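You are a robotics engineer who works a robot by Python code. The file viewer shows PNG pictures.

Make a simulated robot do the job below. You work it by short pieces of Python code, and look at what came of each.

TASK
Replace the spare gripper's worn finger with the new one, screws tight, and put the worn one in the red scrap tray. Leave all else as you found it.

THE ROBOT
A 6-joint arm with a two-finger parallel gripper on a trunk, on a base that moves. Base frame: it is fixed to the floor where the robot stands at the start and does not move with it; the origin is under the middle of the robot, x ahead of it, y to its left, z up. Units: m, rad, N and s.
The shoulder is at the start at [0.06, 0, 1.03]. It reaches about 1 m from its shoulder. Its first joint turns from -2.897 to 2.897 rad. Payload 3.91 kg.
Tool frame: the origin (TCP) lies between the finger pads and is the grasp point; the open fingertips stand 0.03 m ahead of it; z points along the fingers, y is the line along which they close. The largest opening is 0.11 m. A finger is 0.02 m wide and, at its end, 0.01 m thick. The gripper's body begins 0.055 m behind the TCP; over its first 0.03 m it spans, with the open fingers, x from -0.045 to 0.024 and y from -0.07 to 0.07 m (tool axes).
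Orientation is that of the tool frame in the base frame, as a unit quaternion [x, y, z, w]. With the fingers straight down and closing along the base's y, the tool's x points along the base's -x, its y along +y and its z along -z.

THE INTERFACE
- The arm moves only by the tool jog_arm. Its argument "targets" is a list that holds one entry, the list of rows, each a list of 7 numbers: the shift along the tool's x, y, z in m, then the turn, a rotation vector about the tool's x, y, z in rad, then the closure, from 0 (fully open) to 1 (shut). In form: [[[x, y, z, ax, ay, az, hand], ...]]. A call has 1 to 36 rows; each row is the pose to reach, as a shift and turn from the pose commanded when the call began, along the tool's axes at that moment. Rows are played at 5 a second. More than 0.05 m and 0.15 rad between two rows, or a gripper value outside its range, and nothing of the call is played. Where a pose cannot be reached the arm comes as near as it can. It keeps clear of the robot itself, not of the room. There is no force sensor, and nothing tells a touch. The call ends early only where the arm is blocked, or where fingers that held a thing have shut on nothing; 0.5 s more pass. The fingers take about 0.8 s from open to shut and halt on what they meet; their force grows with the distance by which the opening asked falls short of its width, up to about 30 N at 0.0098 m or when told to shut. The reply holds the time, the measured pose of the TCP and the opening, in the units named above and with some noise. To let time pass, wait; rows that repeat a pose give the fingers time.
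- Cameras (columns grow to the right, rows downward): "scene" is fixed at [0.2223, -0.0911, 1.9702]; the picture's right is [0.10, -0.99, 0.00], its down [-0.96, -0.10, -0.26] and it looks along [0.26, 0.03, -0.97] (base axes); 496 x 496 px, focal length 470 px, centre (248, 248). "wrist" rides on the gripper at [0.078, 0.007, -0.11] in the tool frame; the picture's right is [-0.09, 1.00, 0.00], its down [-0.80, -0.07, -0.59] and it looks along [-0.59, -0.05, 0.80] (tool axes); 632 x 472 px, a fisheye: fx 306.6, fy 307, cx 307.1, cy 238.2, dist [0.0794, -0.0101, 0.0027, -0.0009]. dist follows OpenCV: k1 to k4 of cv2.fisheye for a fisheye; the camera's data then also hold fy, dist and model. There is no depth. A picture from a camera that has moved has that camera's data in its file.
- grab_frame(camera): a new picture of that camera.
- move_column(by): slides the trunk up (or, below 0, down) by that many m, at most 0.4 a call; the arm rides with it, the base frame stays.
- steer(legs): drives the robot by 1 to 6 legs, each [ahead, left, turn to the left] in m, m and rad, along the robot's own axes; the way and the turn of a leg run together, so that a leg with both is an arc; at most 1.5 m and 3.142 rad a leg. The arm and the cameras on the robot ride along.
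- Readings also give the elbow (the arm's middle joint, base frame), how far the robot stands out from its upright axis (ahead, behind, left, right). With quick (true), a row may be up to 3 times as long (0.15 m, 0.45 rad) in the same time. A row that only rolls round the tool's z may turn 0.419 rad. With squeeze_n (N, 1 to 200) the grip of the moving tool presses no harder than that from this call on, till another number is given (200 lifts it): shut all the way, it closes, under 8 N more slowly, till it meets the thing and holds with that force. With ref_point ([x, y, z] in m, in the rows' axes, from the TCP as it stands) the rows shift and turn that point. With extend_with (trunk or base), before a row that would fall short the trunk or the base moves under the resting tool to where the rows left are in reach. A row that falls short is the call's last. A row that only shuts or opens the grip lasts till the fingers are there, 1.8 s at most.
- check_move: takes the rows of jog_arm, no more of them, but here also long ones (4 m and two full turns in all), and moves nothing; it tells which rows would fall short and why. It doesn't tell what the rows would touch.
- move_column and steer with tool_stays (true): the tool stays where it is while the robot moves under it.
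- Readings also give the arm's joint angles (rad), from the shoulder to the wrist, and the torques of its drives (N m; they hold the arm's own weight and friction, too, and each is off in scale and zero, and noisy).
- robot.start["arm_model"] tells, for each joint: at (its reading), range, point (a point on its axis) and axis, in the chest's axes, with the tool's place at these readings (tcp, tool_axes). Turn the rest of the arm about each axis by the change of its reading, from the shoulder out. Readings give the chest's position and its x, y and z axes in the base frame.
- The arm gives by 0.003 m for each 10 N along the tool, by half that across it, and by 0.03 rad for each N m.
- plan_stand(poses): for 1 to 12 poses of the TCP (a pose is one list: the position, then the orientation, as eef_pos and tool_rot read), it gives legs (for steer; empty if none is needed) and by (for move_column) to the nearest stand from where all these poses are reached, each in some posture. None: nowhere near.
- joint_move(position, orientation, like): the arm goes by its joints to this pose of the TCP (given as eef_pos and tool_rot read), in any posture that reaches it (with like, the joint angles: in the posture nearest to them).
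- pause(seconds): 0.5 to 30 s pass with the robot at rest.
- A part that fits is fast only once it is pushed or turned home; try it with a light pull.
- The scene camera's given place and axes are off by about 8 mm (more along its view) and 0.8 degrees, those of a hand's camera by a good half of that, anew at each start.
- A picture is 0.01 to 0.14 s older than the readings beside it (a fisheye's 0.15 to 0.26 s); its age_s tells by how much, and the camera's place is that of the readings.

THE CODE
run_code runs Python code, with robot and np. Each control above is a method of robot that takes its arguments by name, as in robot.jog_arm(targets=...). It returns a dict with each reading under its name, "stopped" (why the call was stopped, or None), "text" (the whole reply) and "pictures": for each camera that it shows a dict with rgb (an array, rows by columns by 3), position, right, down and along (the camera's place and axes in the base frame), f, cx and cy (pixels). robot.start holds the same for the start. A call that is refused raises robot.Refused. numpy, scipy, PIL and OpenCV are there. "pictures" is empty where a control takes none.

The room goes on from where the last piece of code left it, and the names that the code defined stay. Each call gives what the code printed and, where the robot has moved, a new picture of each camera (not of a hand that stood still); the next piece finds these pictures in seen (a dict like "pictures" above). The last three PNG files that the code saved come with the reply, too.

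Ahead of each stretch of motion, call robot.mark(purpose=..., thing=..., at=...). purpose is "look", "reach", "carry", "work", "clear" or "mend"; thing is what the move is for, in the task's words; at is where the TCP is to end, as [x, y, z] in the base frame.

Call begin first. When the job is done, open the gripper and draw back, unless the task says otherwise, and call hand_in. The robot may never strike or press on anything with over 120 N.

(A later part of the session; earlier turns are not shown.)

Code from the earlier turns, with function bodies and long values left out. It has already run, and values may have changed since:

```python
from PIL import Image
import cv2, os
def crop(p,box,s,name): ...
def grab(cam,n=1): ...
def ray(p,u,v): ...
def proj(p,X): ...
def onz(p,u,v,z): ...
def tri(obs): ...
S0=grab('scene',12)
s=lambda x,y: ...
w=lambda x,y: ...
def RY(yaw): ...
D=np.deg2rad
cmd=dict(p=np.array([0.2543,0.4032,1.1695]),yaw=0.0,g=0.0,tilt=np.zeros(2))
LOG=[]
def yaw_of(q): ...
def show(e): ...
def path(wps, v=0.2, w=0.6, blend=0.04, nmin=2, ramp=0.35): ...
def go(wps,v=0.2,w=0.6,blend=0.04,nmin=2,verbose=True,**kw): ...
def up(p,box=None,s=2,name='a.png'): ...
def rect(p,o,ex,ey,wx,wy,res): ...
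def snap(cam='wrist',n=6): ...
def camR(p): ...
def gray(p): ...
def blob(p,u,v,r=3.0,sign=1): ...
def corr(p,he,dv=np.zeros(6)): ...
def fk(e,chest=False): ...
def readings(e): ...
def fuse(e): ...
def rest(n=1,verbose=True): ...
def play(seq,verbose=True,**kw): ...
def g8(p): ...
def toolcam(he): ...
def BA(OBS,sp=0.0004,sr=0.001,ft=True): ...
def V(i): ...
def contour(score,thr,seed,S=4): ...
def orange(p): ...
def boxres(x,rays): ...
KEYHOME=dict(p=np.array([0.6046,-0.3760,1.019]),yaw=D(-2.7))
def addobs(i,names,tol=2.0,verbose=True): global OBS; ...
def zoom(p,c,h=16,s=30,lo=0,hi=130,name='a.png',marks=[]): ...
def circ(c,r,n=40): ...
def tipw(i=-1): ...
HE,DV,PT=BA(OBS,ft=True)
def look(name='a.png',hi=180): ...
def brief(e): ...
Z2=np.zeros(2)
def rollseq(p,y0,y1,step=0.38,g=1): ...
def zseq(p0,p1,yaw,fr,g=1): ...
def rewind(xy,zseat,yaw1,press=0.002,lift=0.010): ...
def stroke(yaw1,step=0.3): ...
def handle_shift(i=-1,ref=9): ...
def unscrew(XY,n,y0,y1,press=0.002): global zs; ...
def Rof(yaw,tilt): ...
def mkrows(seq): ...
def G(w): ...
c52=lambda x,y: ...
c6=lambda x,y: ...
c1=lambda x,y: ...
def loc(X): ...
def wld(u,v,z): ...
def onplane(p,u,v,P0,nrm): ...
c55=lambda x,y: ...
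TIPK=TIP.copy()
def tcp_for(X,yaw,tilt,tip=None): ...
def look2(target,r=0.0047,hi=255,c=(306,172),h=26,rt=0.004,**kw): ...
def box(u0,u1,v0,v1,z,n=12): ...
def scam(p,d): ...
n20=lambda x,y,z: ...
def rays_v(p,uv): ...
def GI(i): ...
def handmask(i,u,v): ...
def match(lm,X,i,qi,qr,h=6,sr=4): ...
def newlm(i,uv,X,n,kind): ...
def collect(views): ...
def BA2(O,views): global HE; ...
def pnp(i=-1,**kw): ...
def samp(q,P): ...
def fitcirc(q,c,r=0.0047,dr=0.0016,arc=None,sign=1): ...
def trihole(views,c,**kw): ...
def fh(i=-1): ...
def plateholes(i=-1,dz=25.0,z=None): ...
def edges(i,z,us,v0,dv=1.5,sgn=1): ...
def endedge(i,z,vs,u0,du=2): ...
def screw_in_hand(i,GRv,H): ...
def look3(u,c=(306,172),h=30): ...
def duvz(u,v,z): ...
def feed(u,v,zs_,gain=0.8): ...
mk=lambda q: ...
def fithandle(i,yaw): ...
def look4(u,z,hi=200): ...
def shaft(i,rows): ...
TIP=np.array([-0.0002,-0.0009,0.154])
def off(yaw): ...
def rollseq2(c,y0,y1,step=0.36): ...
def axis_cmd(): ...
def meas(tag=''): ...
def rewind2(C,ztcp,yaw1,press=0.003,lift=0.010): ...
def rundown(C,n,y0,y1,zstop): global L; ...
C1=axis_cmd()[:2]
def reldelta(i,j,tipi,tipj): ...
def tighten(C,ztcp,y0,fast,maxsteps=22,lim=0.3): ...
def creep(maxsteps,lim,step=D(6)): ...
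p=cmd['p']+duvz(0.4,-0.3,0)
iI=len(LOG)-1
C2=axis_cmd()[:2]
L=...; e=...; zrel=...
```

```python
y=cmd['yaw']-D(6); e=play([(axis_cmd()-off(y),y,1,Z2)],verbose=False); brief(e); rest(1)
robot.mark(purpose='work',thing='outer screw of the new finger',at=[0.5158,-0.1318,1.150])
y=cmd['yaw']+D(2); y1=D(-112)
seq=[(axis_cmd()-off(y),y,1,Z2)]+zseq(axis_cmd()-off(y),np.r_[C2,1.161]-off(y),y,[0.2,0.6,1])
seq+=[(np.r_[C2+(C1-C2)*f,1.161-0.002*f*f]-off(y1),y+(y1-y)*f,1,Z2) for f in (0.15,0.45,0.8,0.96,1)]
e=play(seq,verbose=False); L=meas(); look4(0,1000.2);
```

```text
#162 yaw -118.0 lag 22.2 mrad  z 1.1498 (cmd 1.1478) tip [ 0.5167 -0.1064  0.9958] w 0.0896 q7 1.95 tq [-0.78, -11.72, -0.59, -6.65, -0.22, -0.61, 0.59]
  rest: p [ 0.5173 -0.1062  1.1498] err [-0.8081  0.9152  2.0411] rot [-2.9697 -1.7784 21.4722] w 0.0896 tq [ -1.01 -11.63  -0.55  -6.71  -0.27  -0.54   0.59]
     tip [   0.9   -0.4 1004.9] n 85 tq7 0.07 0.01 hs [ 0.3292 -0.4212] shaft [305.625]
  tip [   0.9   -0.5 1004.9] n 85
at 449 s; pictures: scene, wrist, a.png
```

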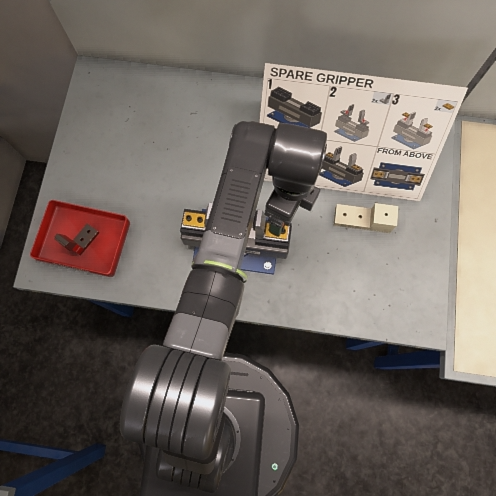

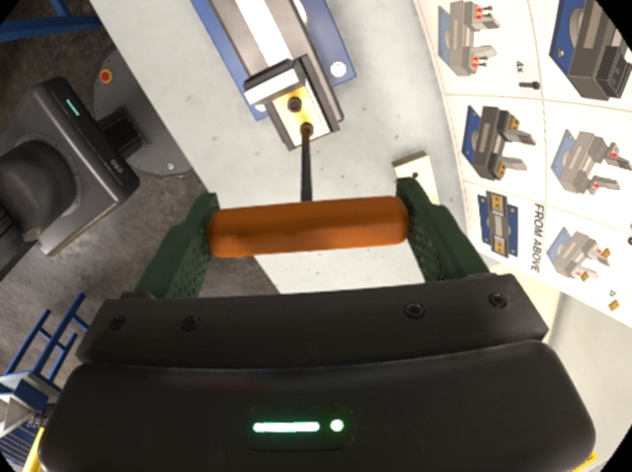

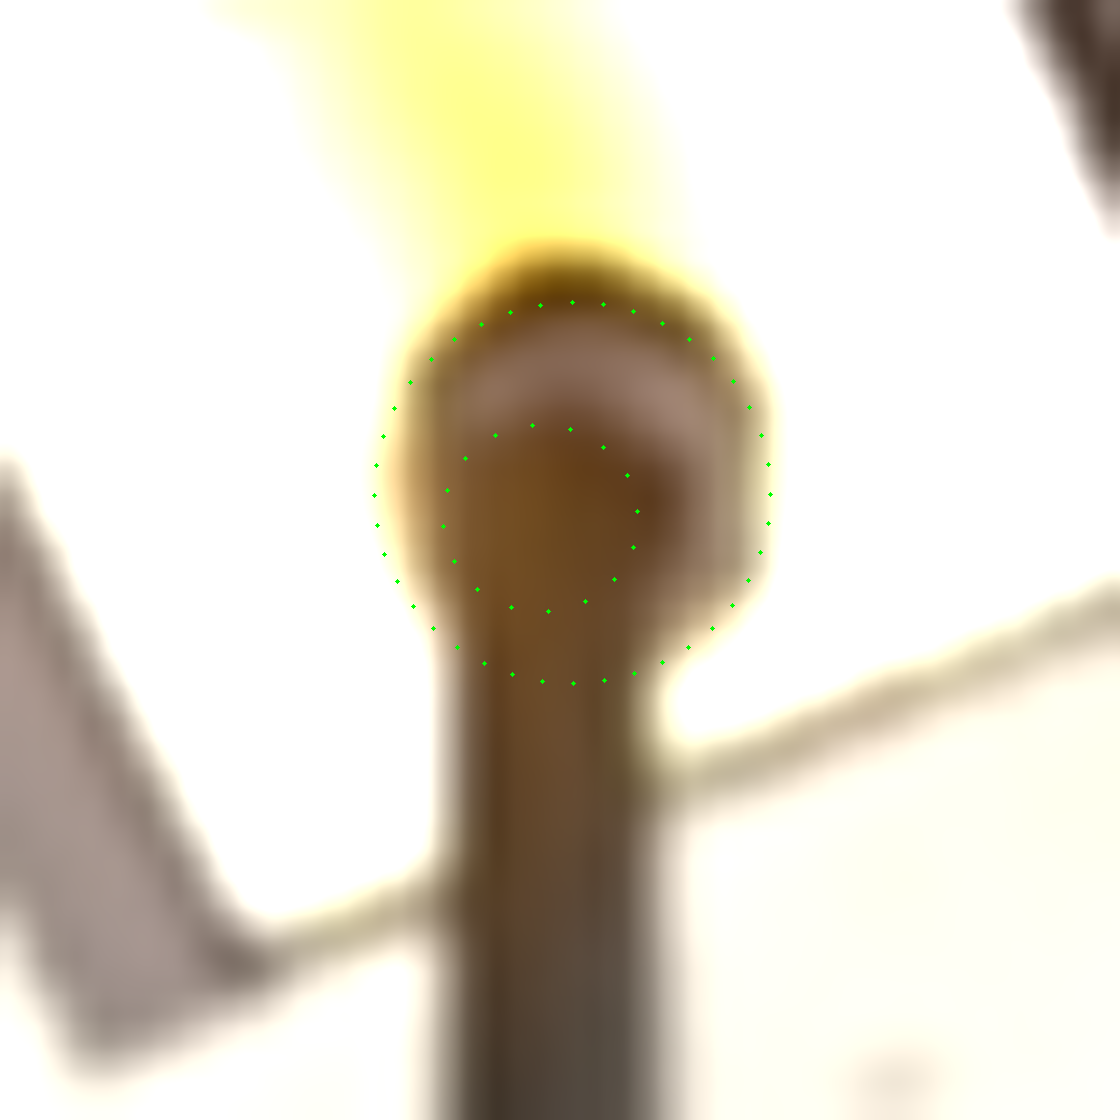

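```python
p=cmd['p']+duvz(-0.8,0.7,0)
e=go([(np.r_[p[:2],1.157],None,1),(np.r_[p[:2],1.148],None,1)],v=0.018,verbose=False); brief(e)
if e['p'][2]<1.1515:
    c=axis_cmd(); e=play([(c-off(D(a)),D(a),1,Z2) for a in (-115.5,-118)],verbose=False); brief(e); rest(1)
```

```text
#164 yaw -112.0 lag -1.4 mrad  z 1.1536 (cmd 1.1480) tip [ 0.5165 -0.1318  0.9996] w 0.0896 q7 1.81 tq [-0.31, -6.85, -0.55, -2.51, -0.37, -0.24, 0.02]
at 451 s; pictures: scene, wrist
```

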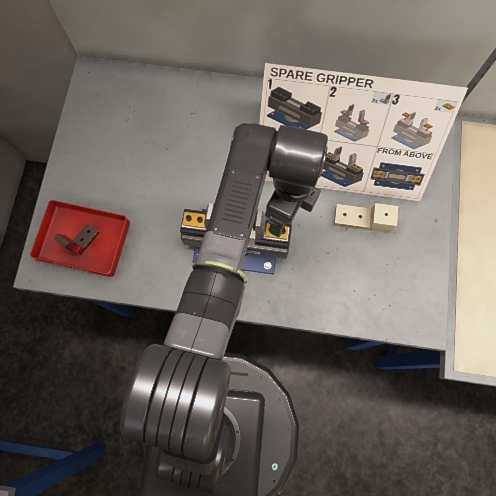

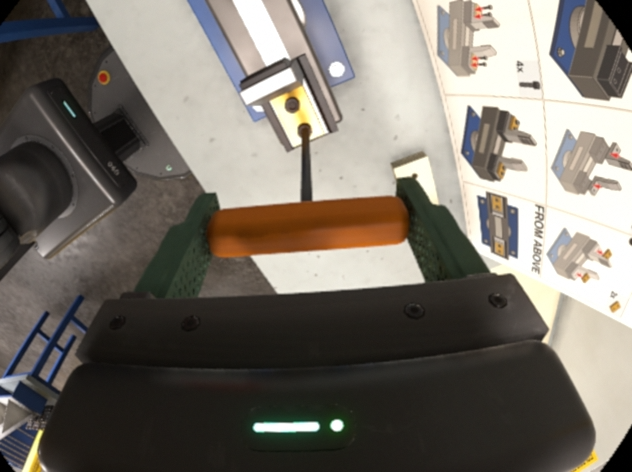

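```python
L=meas(); pnp(139); print(loc(tipw(139))); look4(0,1000.2);
```

```text
tip [  -0.3    1.1 1000.7] n 83 tq7 0.02 0.0 hs [ 0.2772 -0.4211] shaft [305.6]
[ -0.5   0.3 996.1]
  tip [  -0.3    1.2 1000.6] n 82
at 451 s; pictures: scene, wrist, a.png
```

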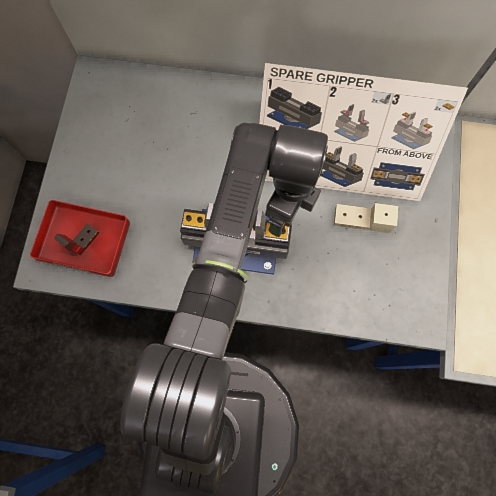

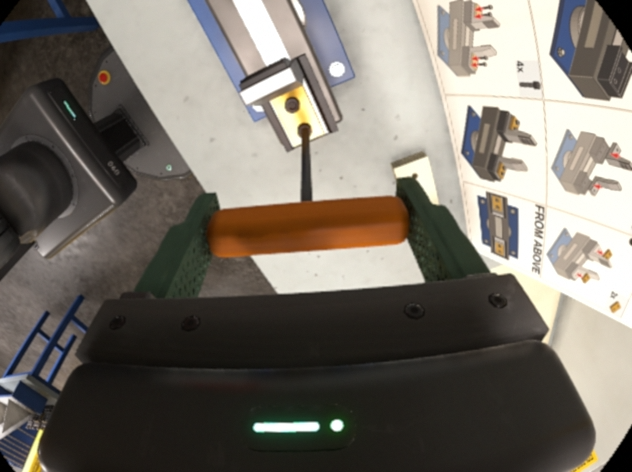

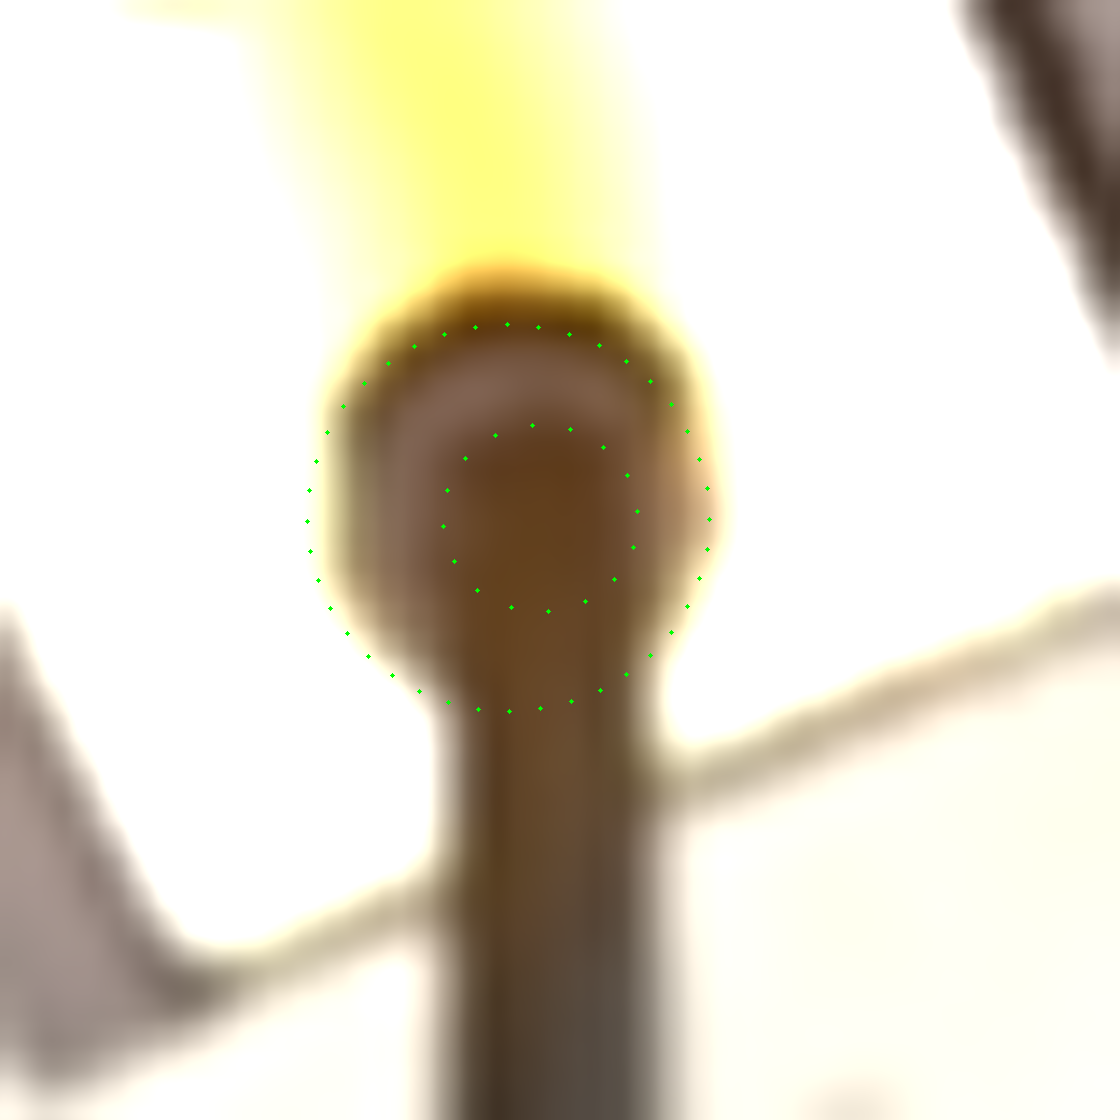

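```python
robot.mark(purpose='mend',thing='outer screw of the new finger',at=[0.5158,-0.1318,1.150])
p=cmd['p']+duvz(0,-0.7,0); y=D(-111)
e=play([(np.r_[cmd['p'][:2],1.153],y,1,Z2),(np.r_[p[:2],1.1555],y,1,Z2),(np.r_[p[:2],1.154],y,1,Z2),(np.r_[p[:2],1.151],y,1,Z2),(np.r_[p[:2],1.1485],y,1,Z2)],verbose=False); brief(e)
if e['p'][2]<1.1515:
    robot.mark(purpose='work',thing='outer screw of the new finger',at=[0.5158,-0.1318,1.150])
    c=axis_cmd(); e=play([(c-off(D(a)),D(a),1,Z2) for a in (-115,-118)],verbose=False); brief(e); rest(1)
else: meas()
```

```text
#165 yaw -111.0 lag -3.0 mrad  z 1.1505 (cmd 1.1485) tip [ 0.5151 -0.1335  0.9965] w 0.0896 q7 1.794 tq [-0.73, -13.09, -0.3, -7.05, -0.88, -0.2, 0.09]
#166 yaw -118.0 lag 17.5 mrad  z 1.1500 (cmd 1.1485) tip [ 0.5145 -0.1329  0.996 ] w 0.0896 q7 1.899 tq [0.6, -12.79, -0.23, -7.57, -0.69, -0.11, 0.44]
  rest: p [ 0.5152 -0.1324  1.1501] err [-2.0173  0.7276  1.5561] rot [-5.0862 -1.2915 17.3702] w 0.0896 tq [  0.53 -13.12  -0.58  -7.58  -0.83  -0.52   0.46]
at 454 s; pictures: scene, wrist
```

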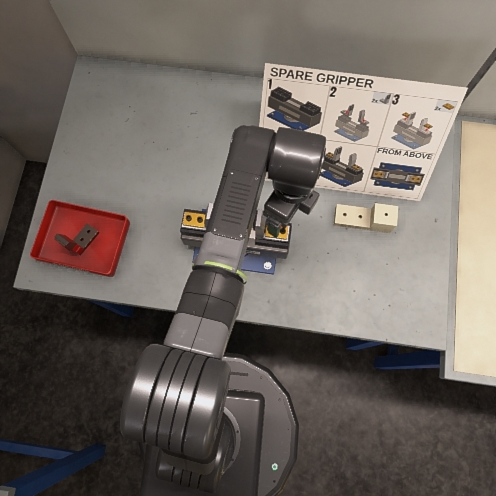

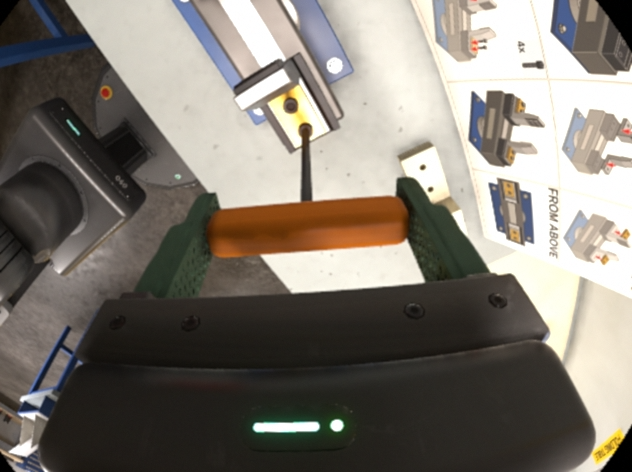

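```python
c=axis_cmd(); e=play([(c-off(D(-121.5)),D(-121.5),1,Z2)],verbose=False); brief(e); rest(1)
robot.mark(purpose='carry',thing='hex key back to its block',at=KEYHOME['p'].tolist())
y=cmd['yaw']+D(2.5); KH=np.array([0.6054,-0.3754,0])
e=go([(c-off(y)+[0,0,0.002],y,1),(c-off(y)+[0,0,0.026],y+D(1),1),((0.545,-0.20,1.172),D(-85),1),(KH+[0,0,1.125],D(-8),1),(KH+[0,0,1.081],D(-2.7),1)],v=0.12,w=0.7,blend=0.012)
e=rest(1); print(pnp(),tipw(),(tipw()-PT['h0'])*1000)
zoom(V(-1),(306,130),24,24,hi=255,marks=[proj(V(-1),circ(PT['h0'],0.0042)),proj(V(-1),circ(tipw(),0.003,16))]);
```

```text
#167 yaw -121.5 lag 20.2 mrad  z 1.1504 (cmd 1.1485) tip [ 0.5145 -0.1329  0.9964] w 0.0896 q7 1.955 tq [0.44, -12.86, -0.3, -8.22, -0.82, -0.52, 0.53]
  rest: p [ 0.5158 -0.1324  1.1504] err [-1.4203  0.7294  1.8636] rot [-5.2087  2.6099 20.1567] w 0.0896 tq [  0.48 -12.74  -0.51  -7.72  -0.8   -0.49   0.48]
#168 t=459.6 pos [ 0.6051 -0.3761  1.0803] err mm [-0.3 -0.7 -0.7] yaw -2.9/-2.7 z [0.004  0.0019] w 0.0896 
    q [0.506, 0.873, 0.0, 0.717, 0.005, 1.548, -0.457] tq [-0.24, -25.18, -0.63, -8.25, -1.31, -0.15, 0.07]
  rest: p [ 0.6048 -0.3763  1.0806] err [-0.6051 -0.9233 -0.3558] rot [ 2.1979 -4.3173 -2.0433] w 0.0896 tq [ -0.08 -24.84  -0.42  -8.78  -1.28  -0.06   0.07]
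59 [ 0.6055 -0.3756  0.9271] [1.2082 0.2481 7.5785]
at 460 s; pictures: scene, wrist, a.png
```

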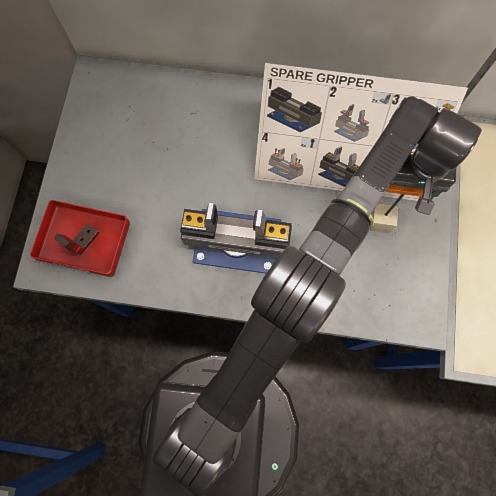

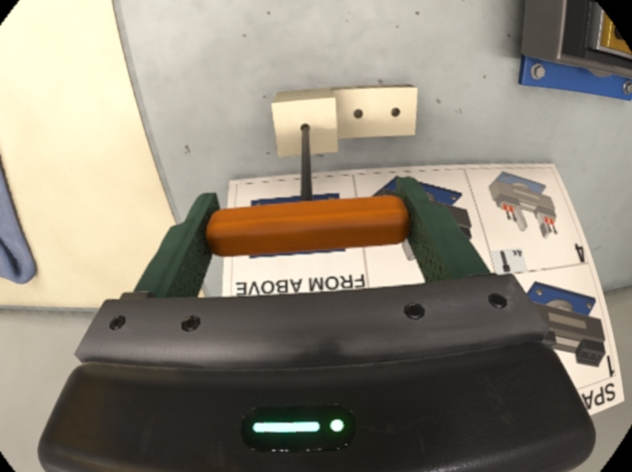

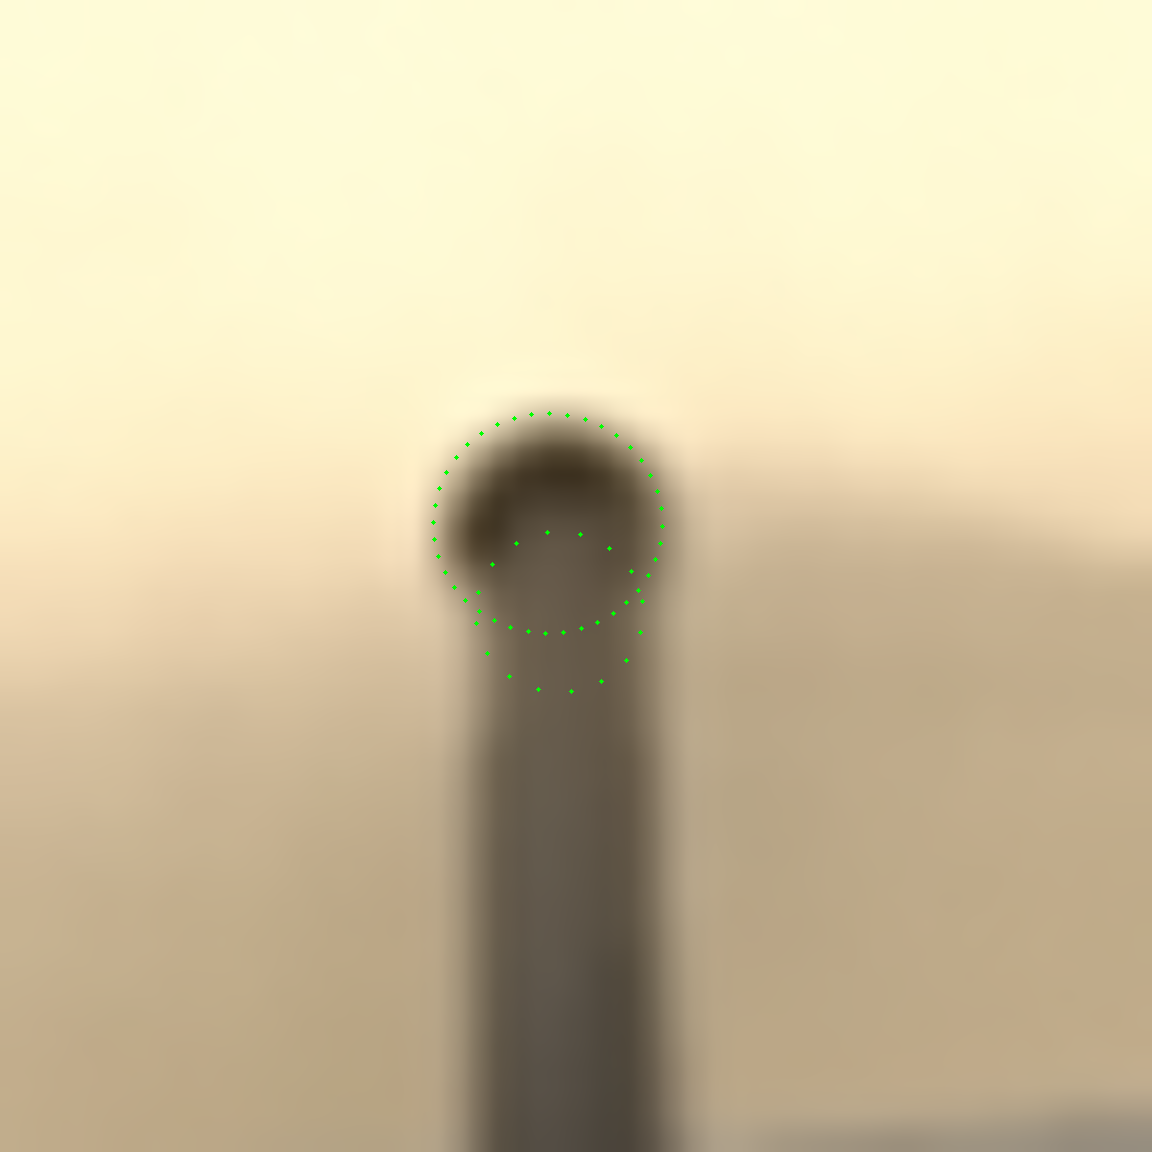

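```python
p=cmd['p']+[-0.0005,-0.0002,0]
e=go([(np.r_[p[:2],1.077],None,1),(np.r_[p[:2],1.068],None,1)],v=0.02,verbose=False); brief(e)
if e['p'][2]<1.0700:
    e=go([((0.6048,-0.3757,1.019),None,1)],v=0.05,verbose=False); brief(e)
    if e['p'][2]<1.0205:
        robot.mark(purpose='clear',thing='hex key',at=[0.50,-0.37,1.15])
        e=play([(cmd['p'],cmd['yaw'],0.0,Z2)],verbose=False)
        e=go([(cmd['p']+[0,0,0.085],None,0),((0.50,-0.37,1.15),None,0)],v=0.18,blend=0.03); rest(1,False)
S1=snap('scene')
Image.fromarray(np.vstack([cv2.resize(s_['rgb'][180:290,20:440],None,fx=4,fy=4,interpolation=cv2.INTER_CUBIC) for s_ in (S0,LOG[168]['S'],S1)])).save('a.png')
up(LOG[-1]['W2'],(150,40,632,320),s=3,name='b.png')
```

```text
#169 yaw -2.7 lag -2.2 mrad  z 1.0679 (cmd 1.0680) tip [ 0.6054 -0.3764  0.9139] w 0.0896 q7 -0.457 tq [-0.14, -25.6, -0.66, -8.4, -1.31, -0.15, -0.03]
#170 yaw -2.7 lag -2.8 mrad  z 1.0187 (cmd 1.0190) tip [ 0.6053 -0.3758  0.8648] w 0.0896 q7 -0.457 tq [-0.52, -25.26, -0.45, -8.02, -1.21, -0.19, 0.03]
#172 t=466.3 pos [ 0.499  -0.3694  1.1497] err mm [-1.   0.6 -0.3] yaw -2.9/-2.7 z [0.0041 0.0039] w 0.11 
    q [0.586, 0.62, 0.0, 0.958, 0.005, 1.562, -0.538] tq [-0.41, -19.11, -0.32, -8.7, -1.29, 0.02, 0.06]
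at 467 s; pictures: scene, wrist, a.png, b.png
```

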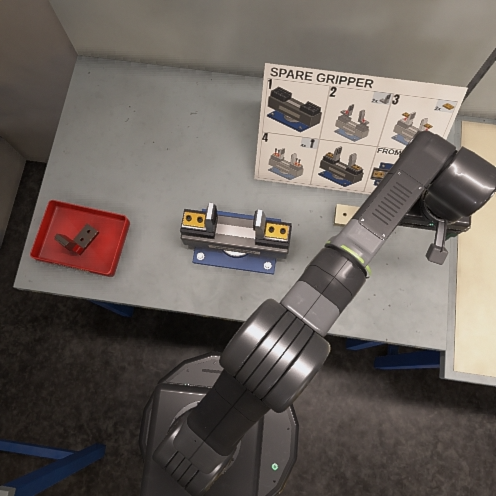

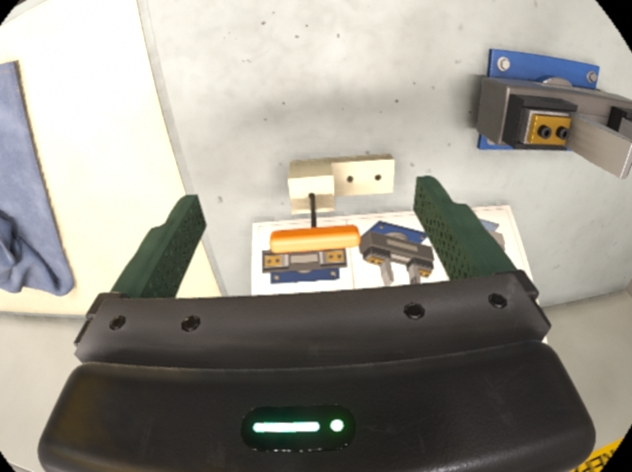

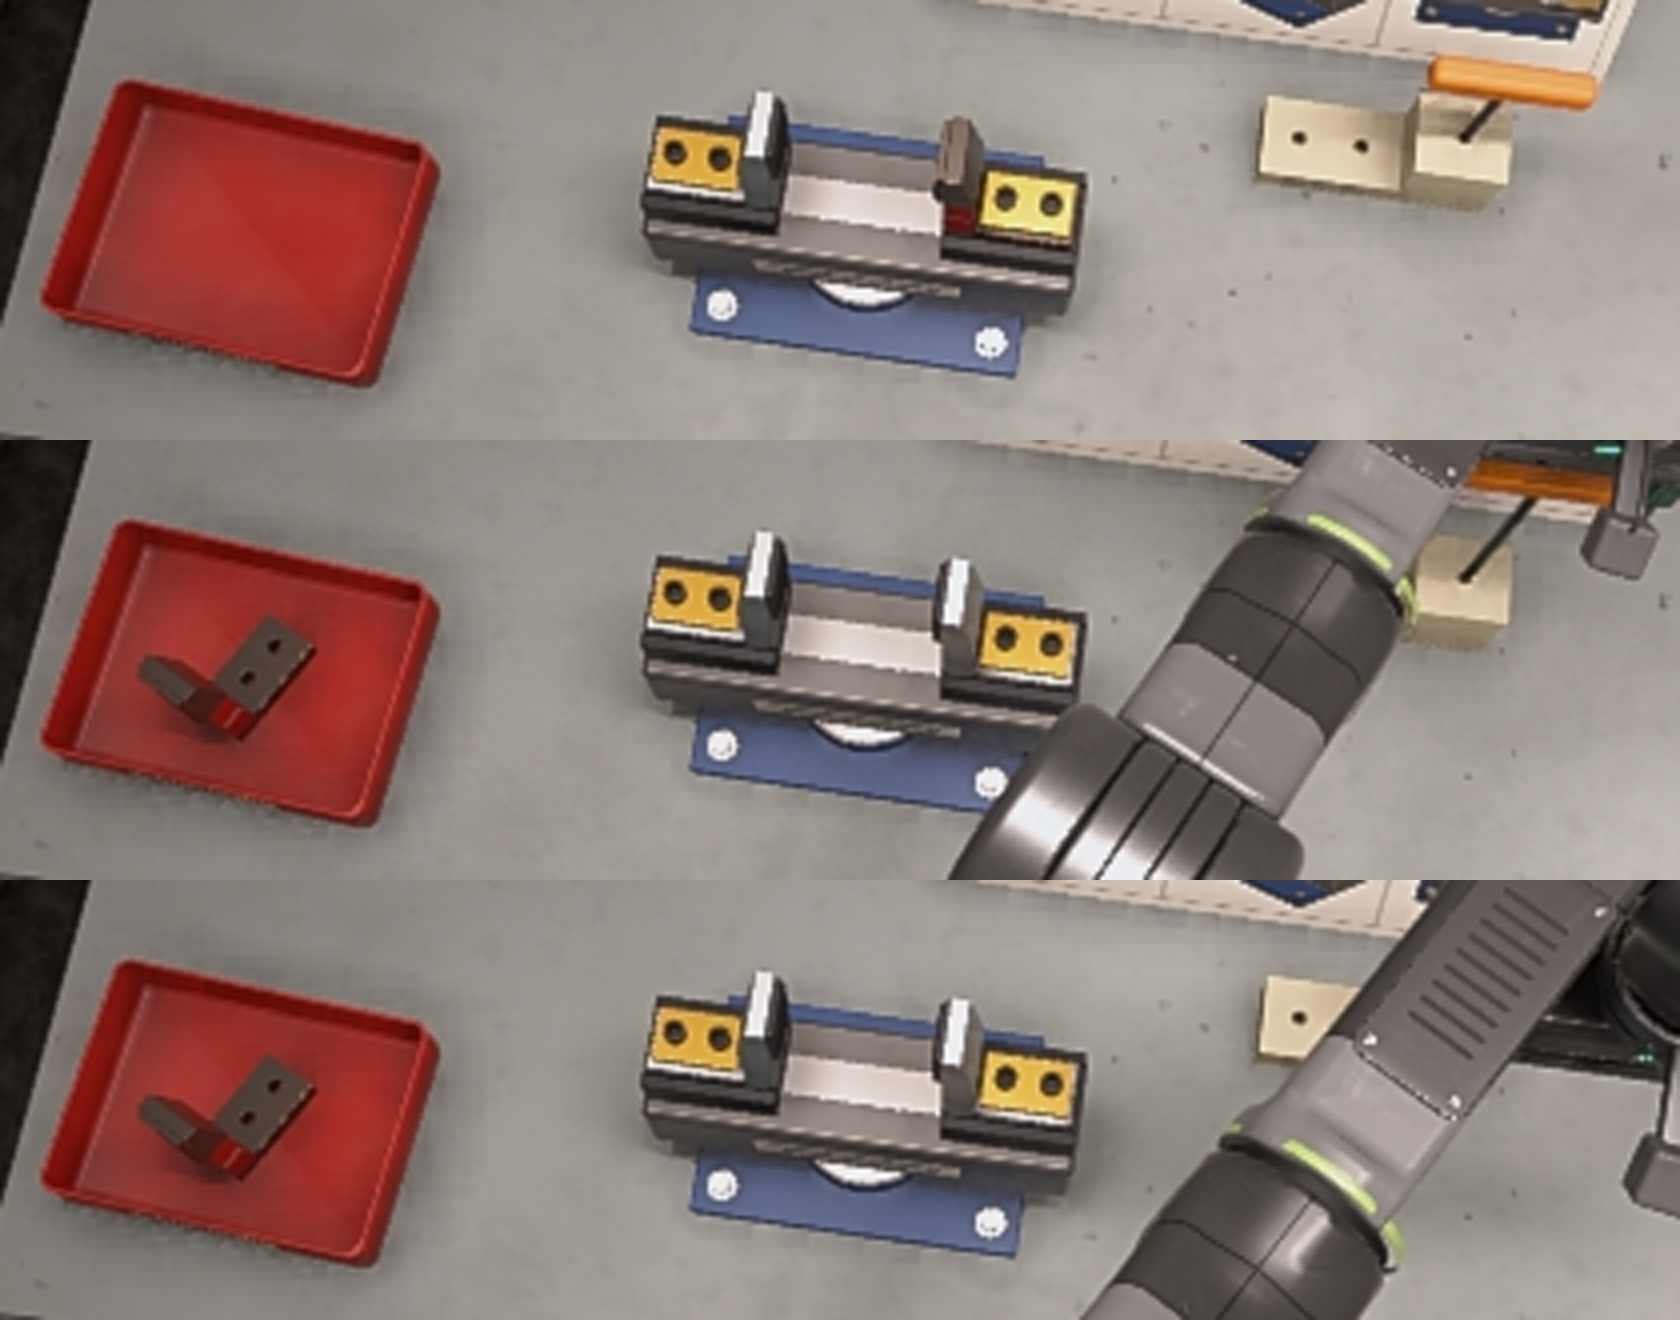

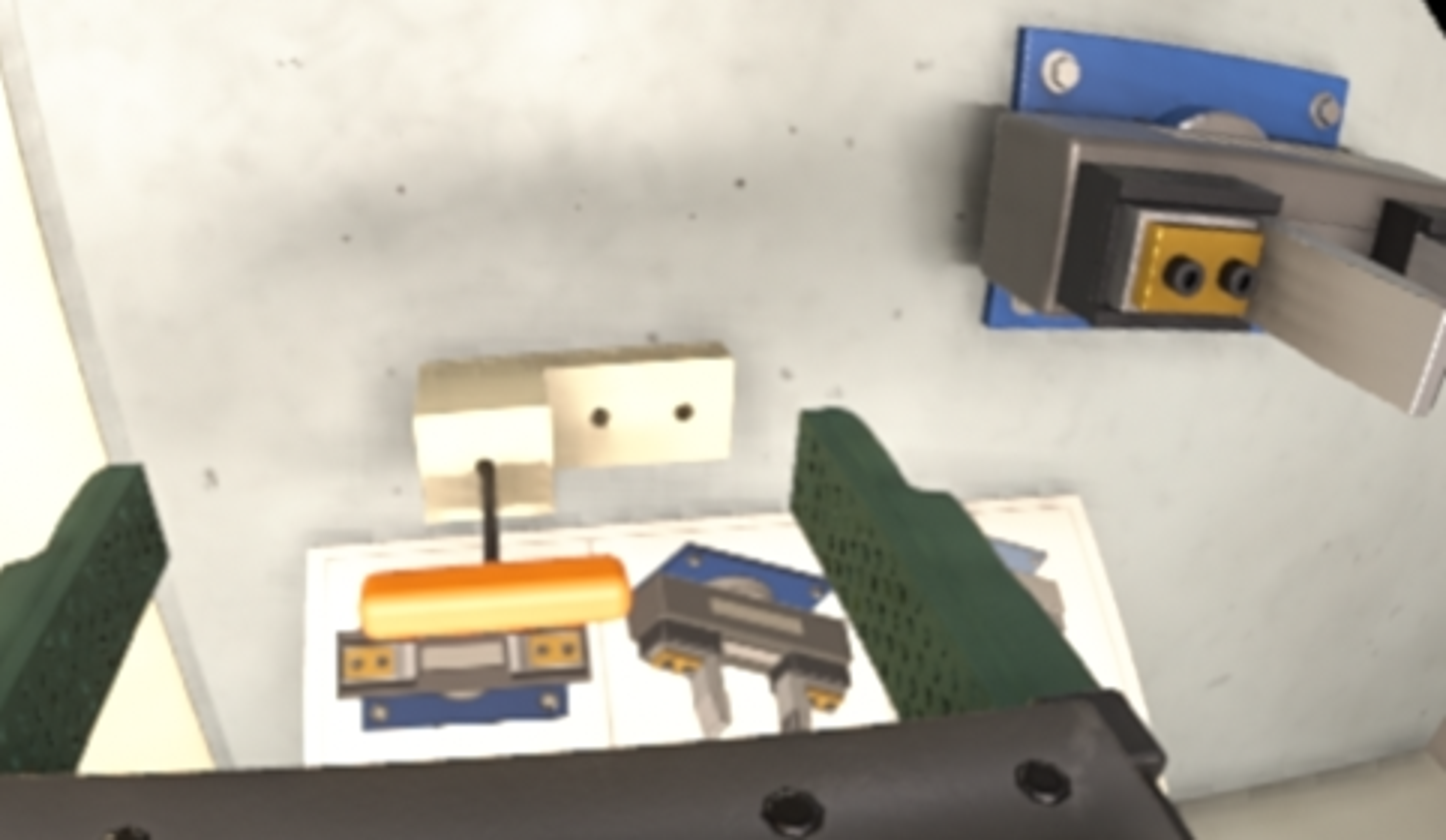

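Request:
hand_in()

```text
Handed in.
```

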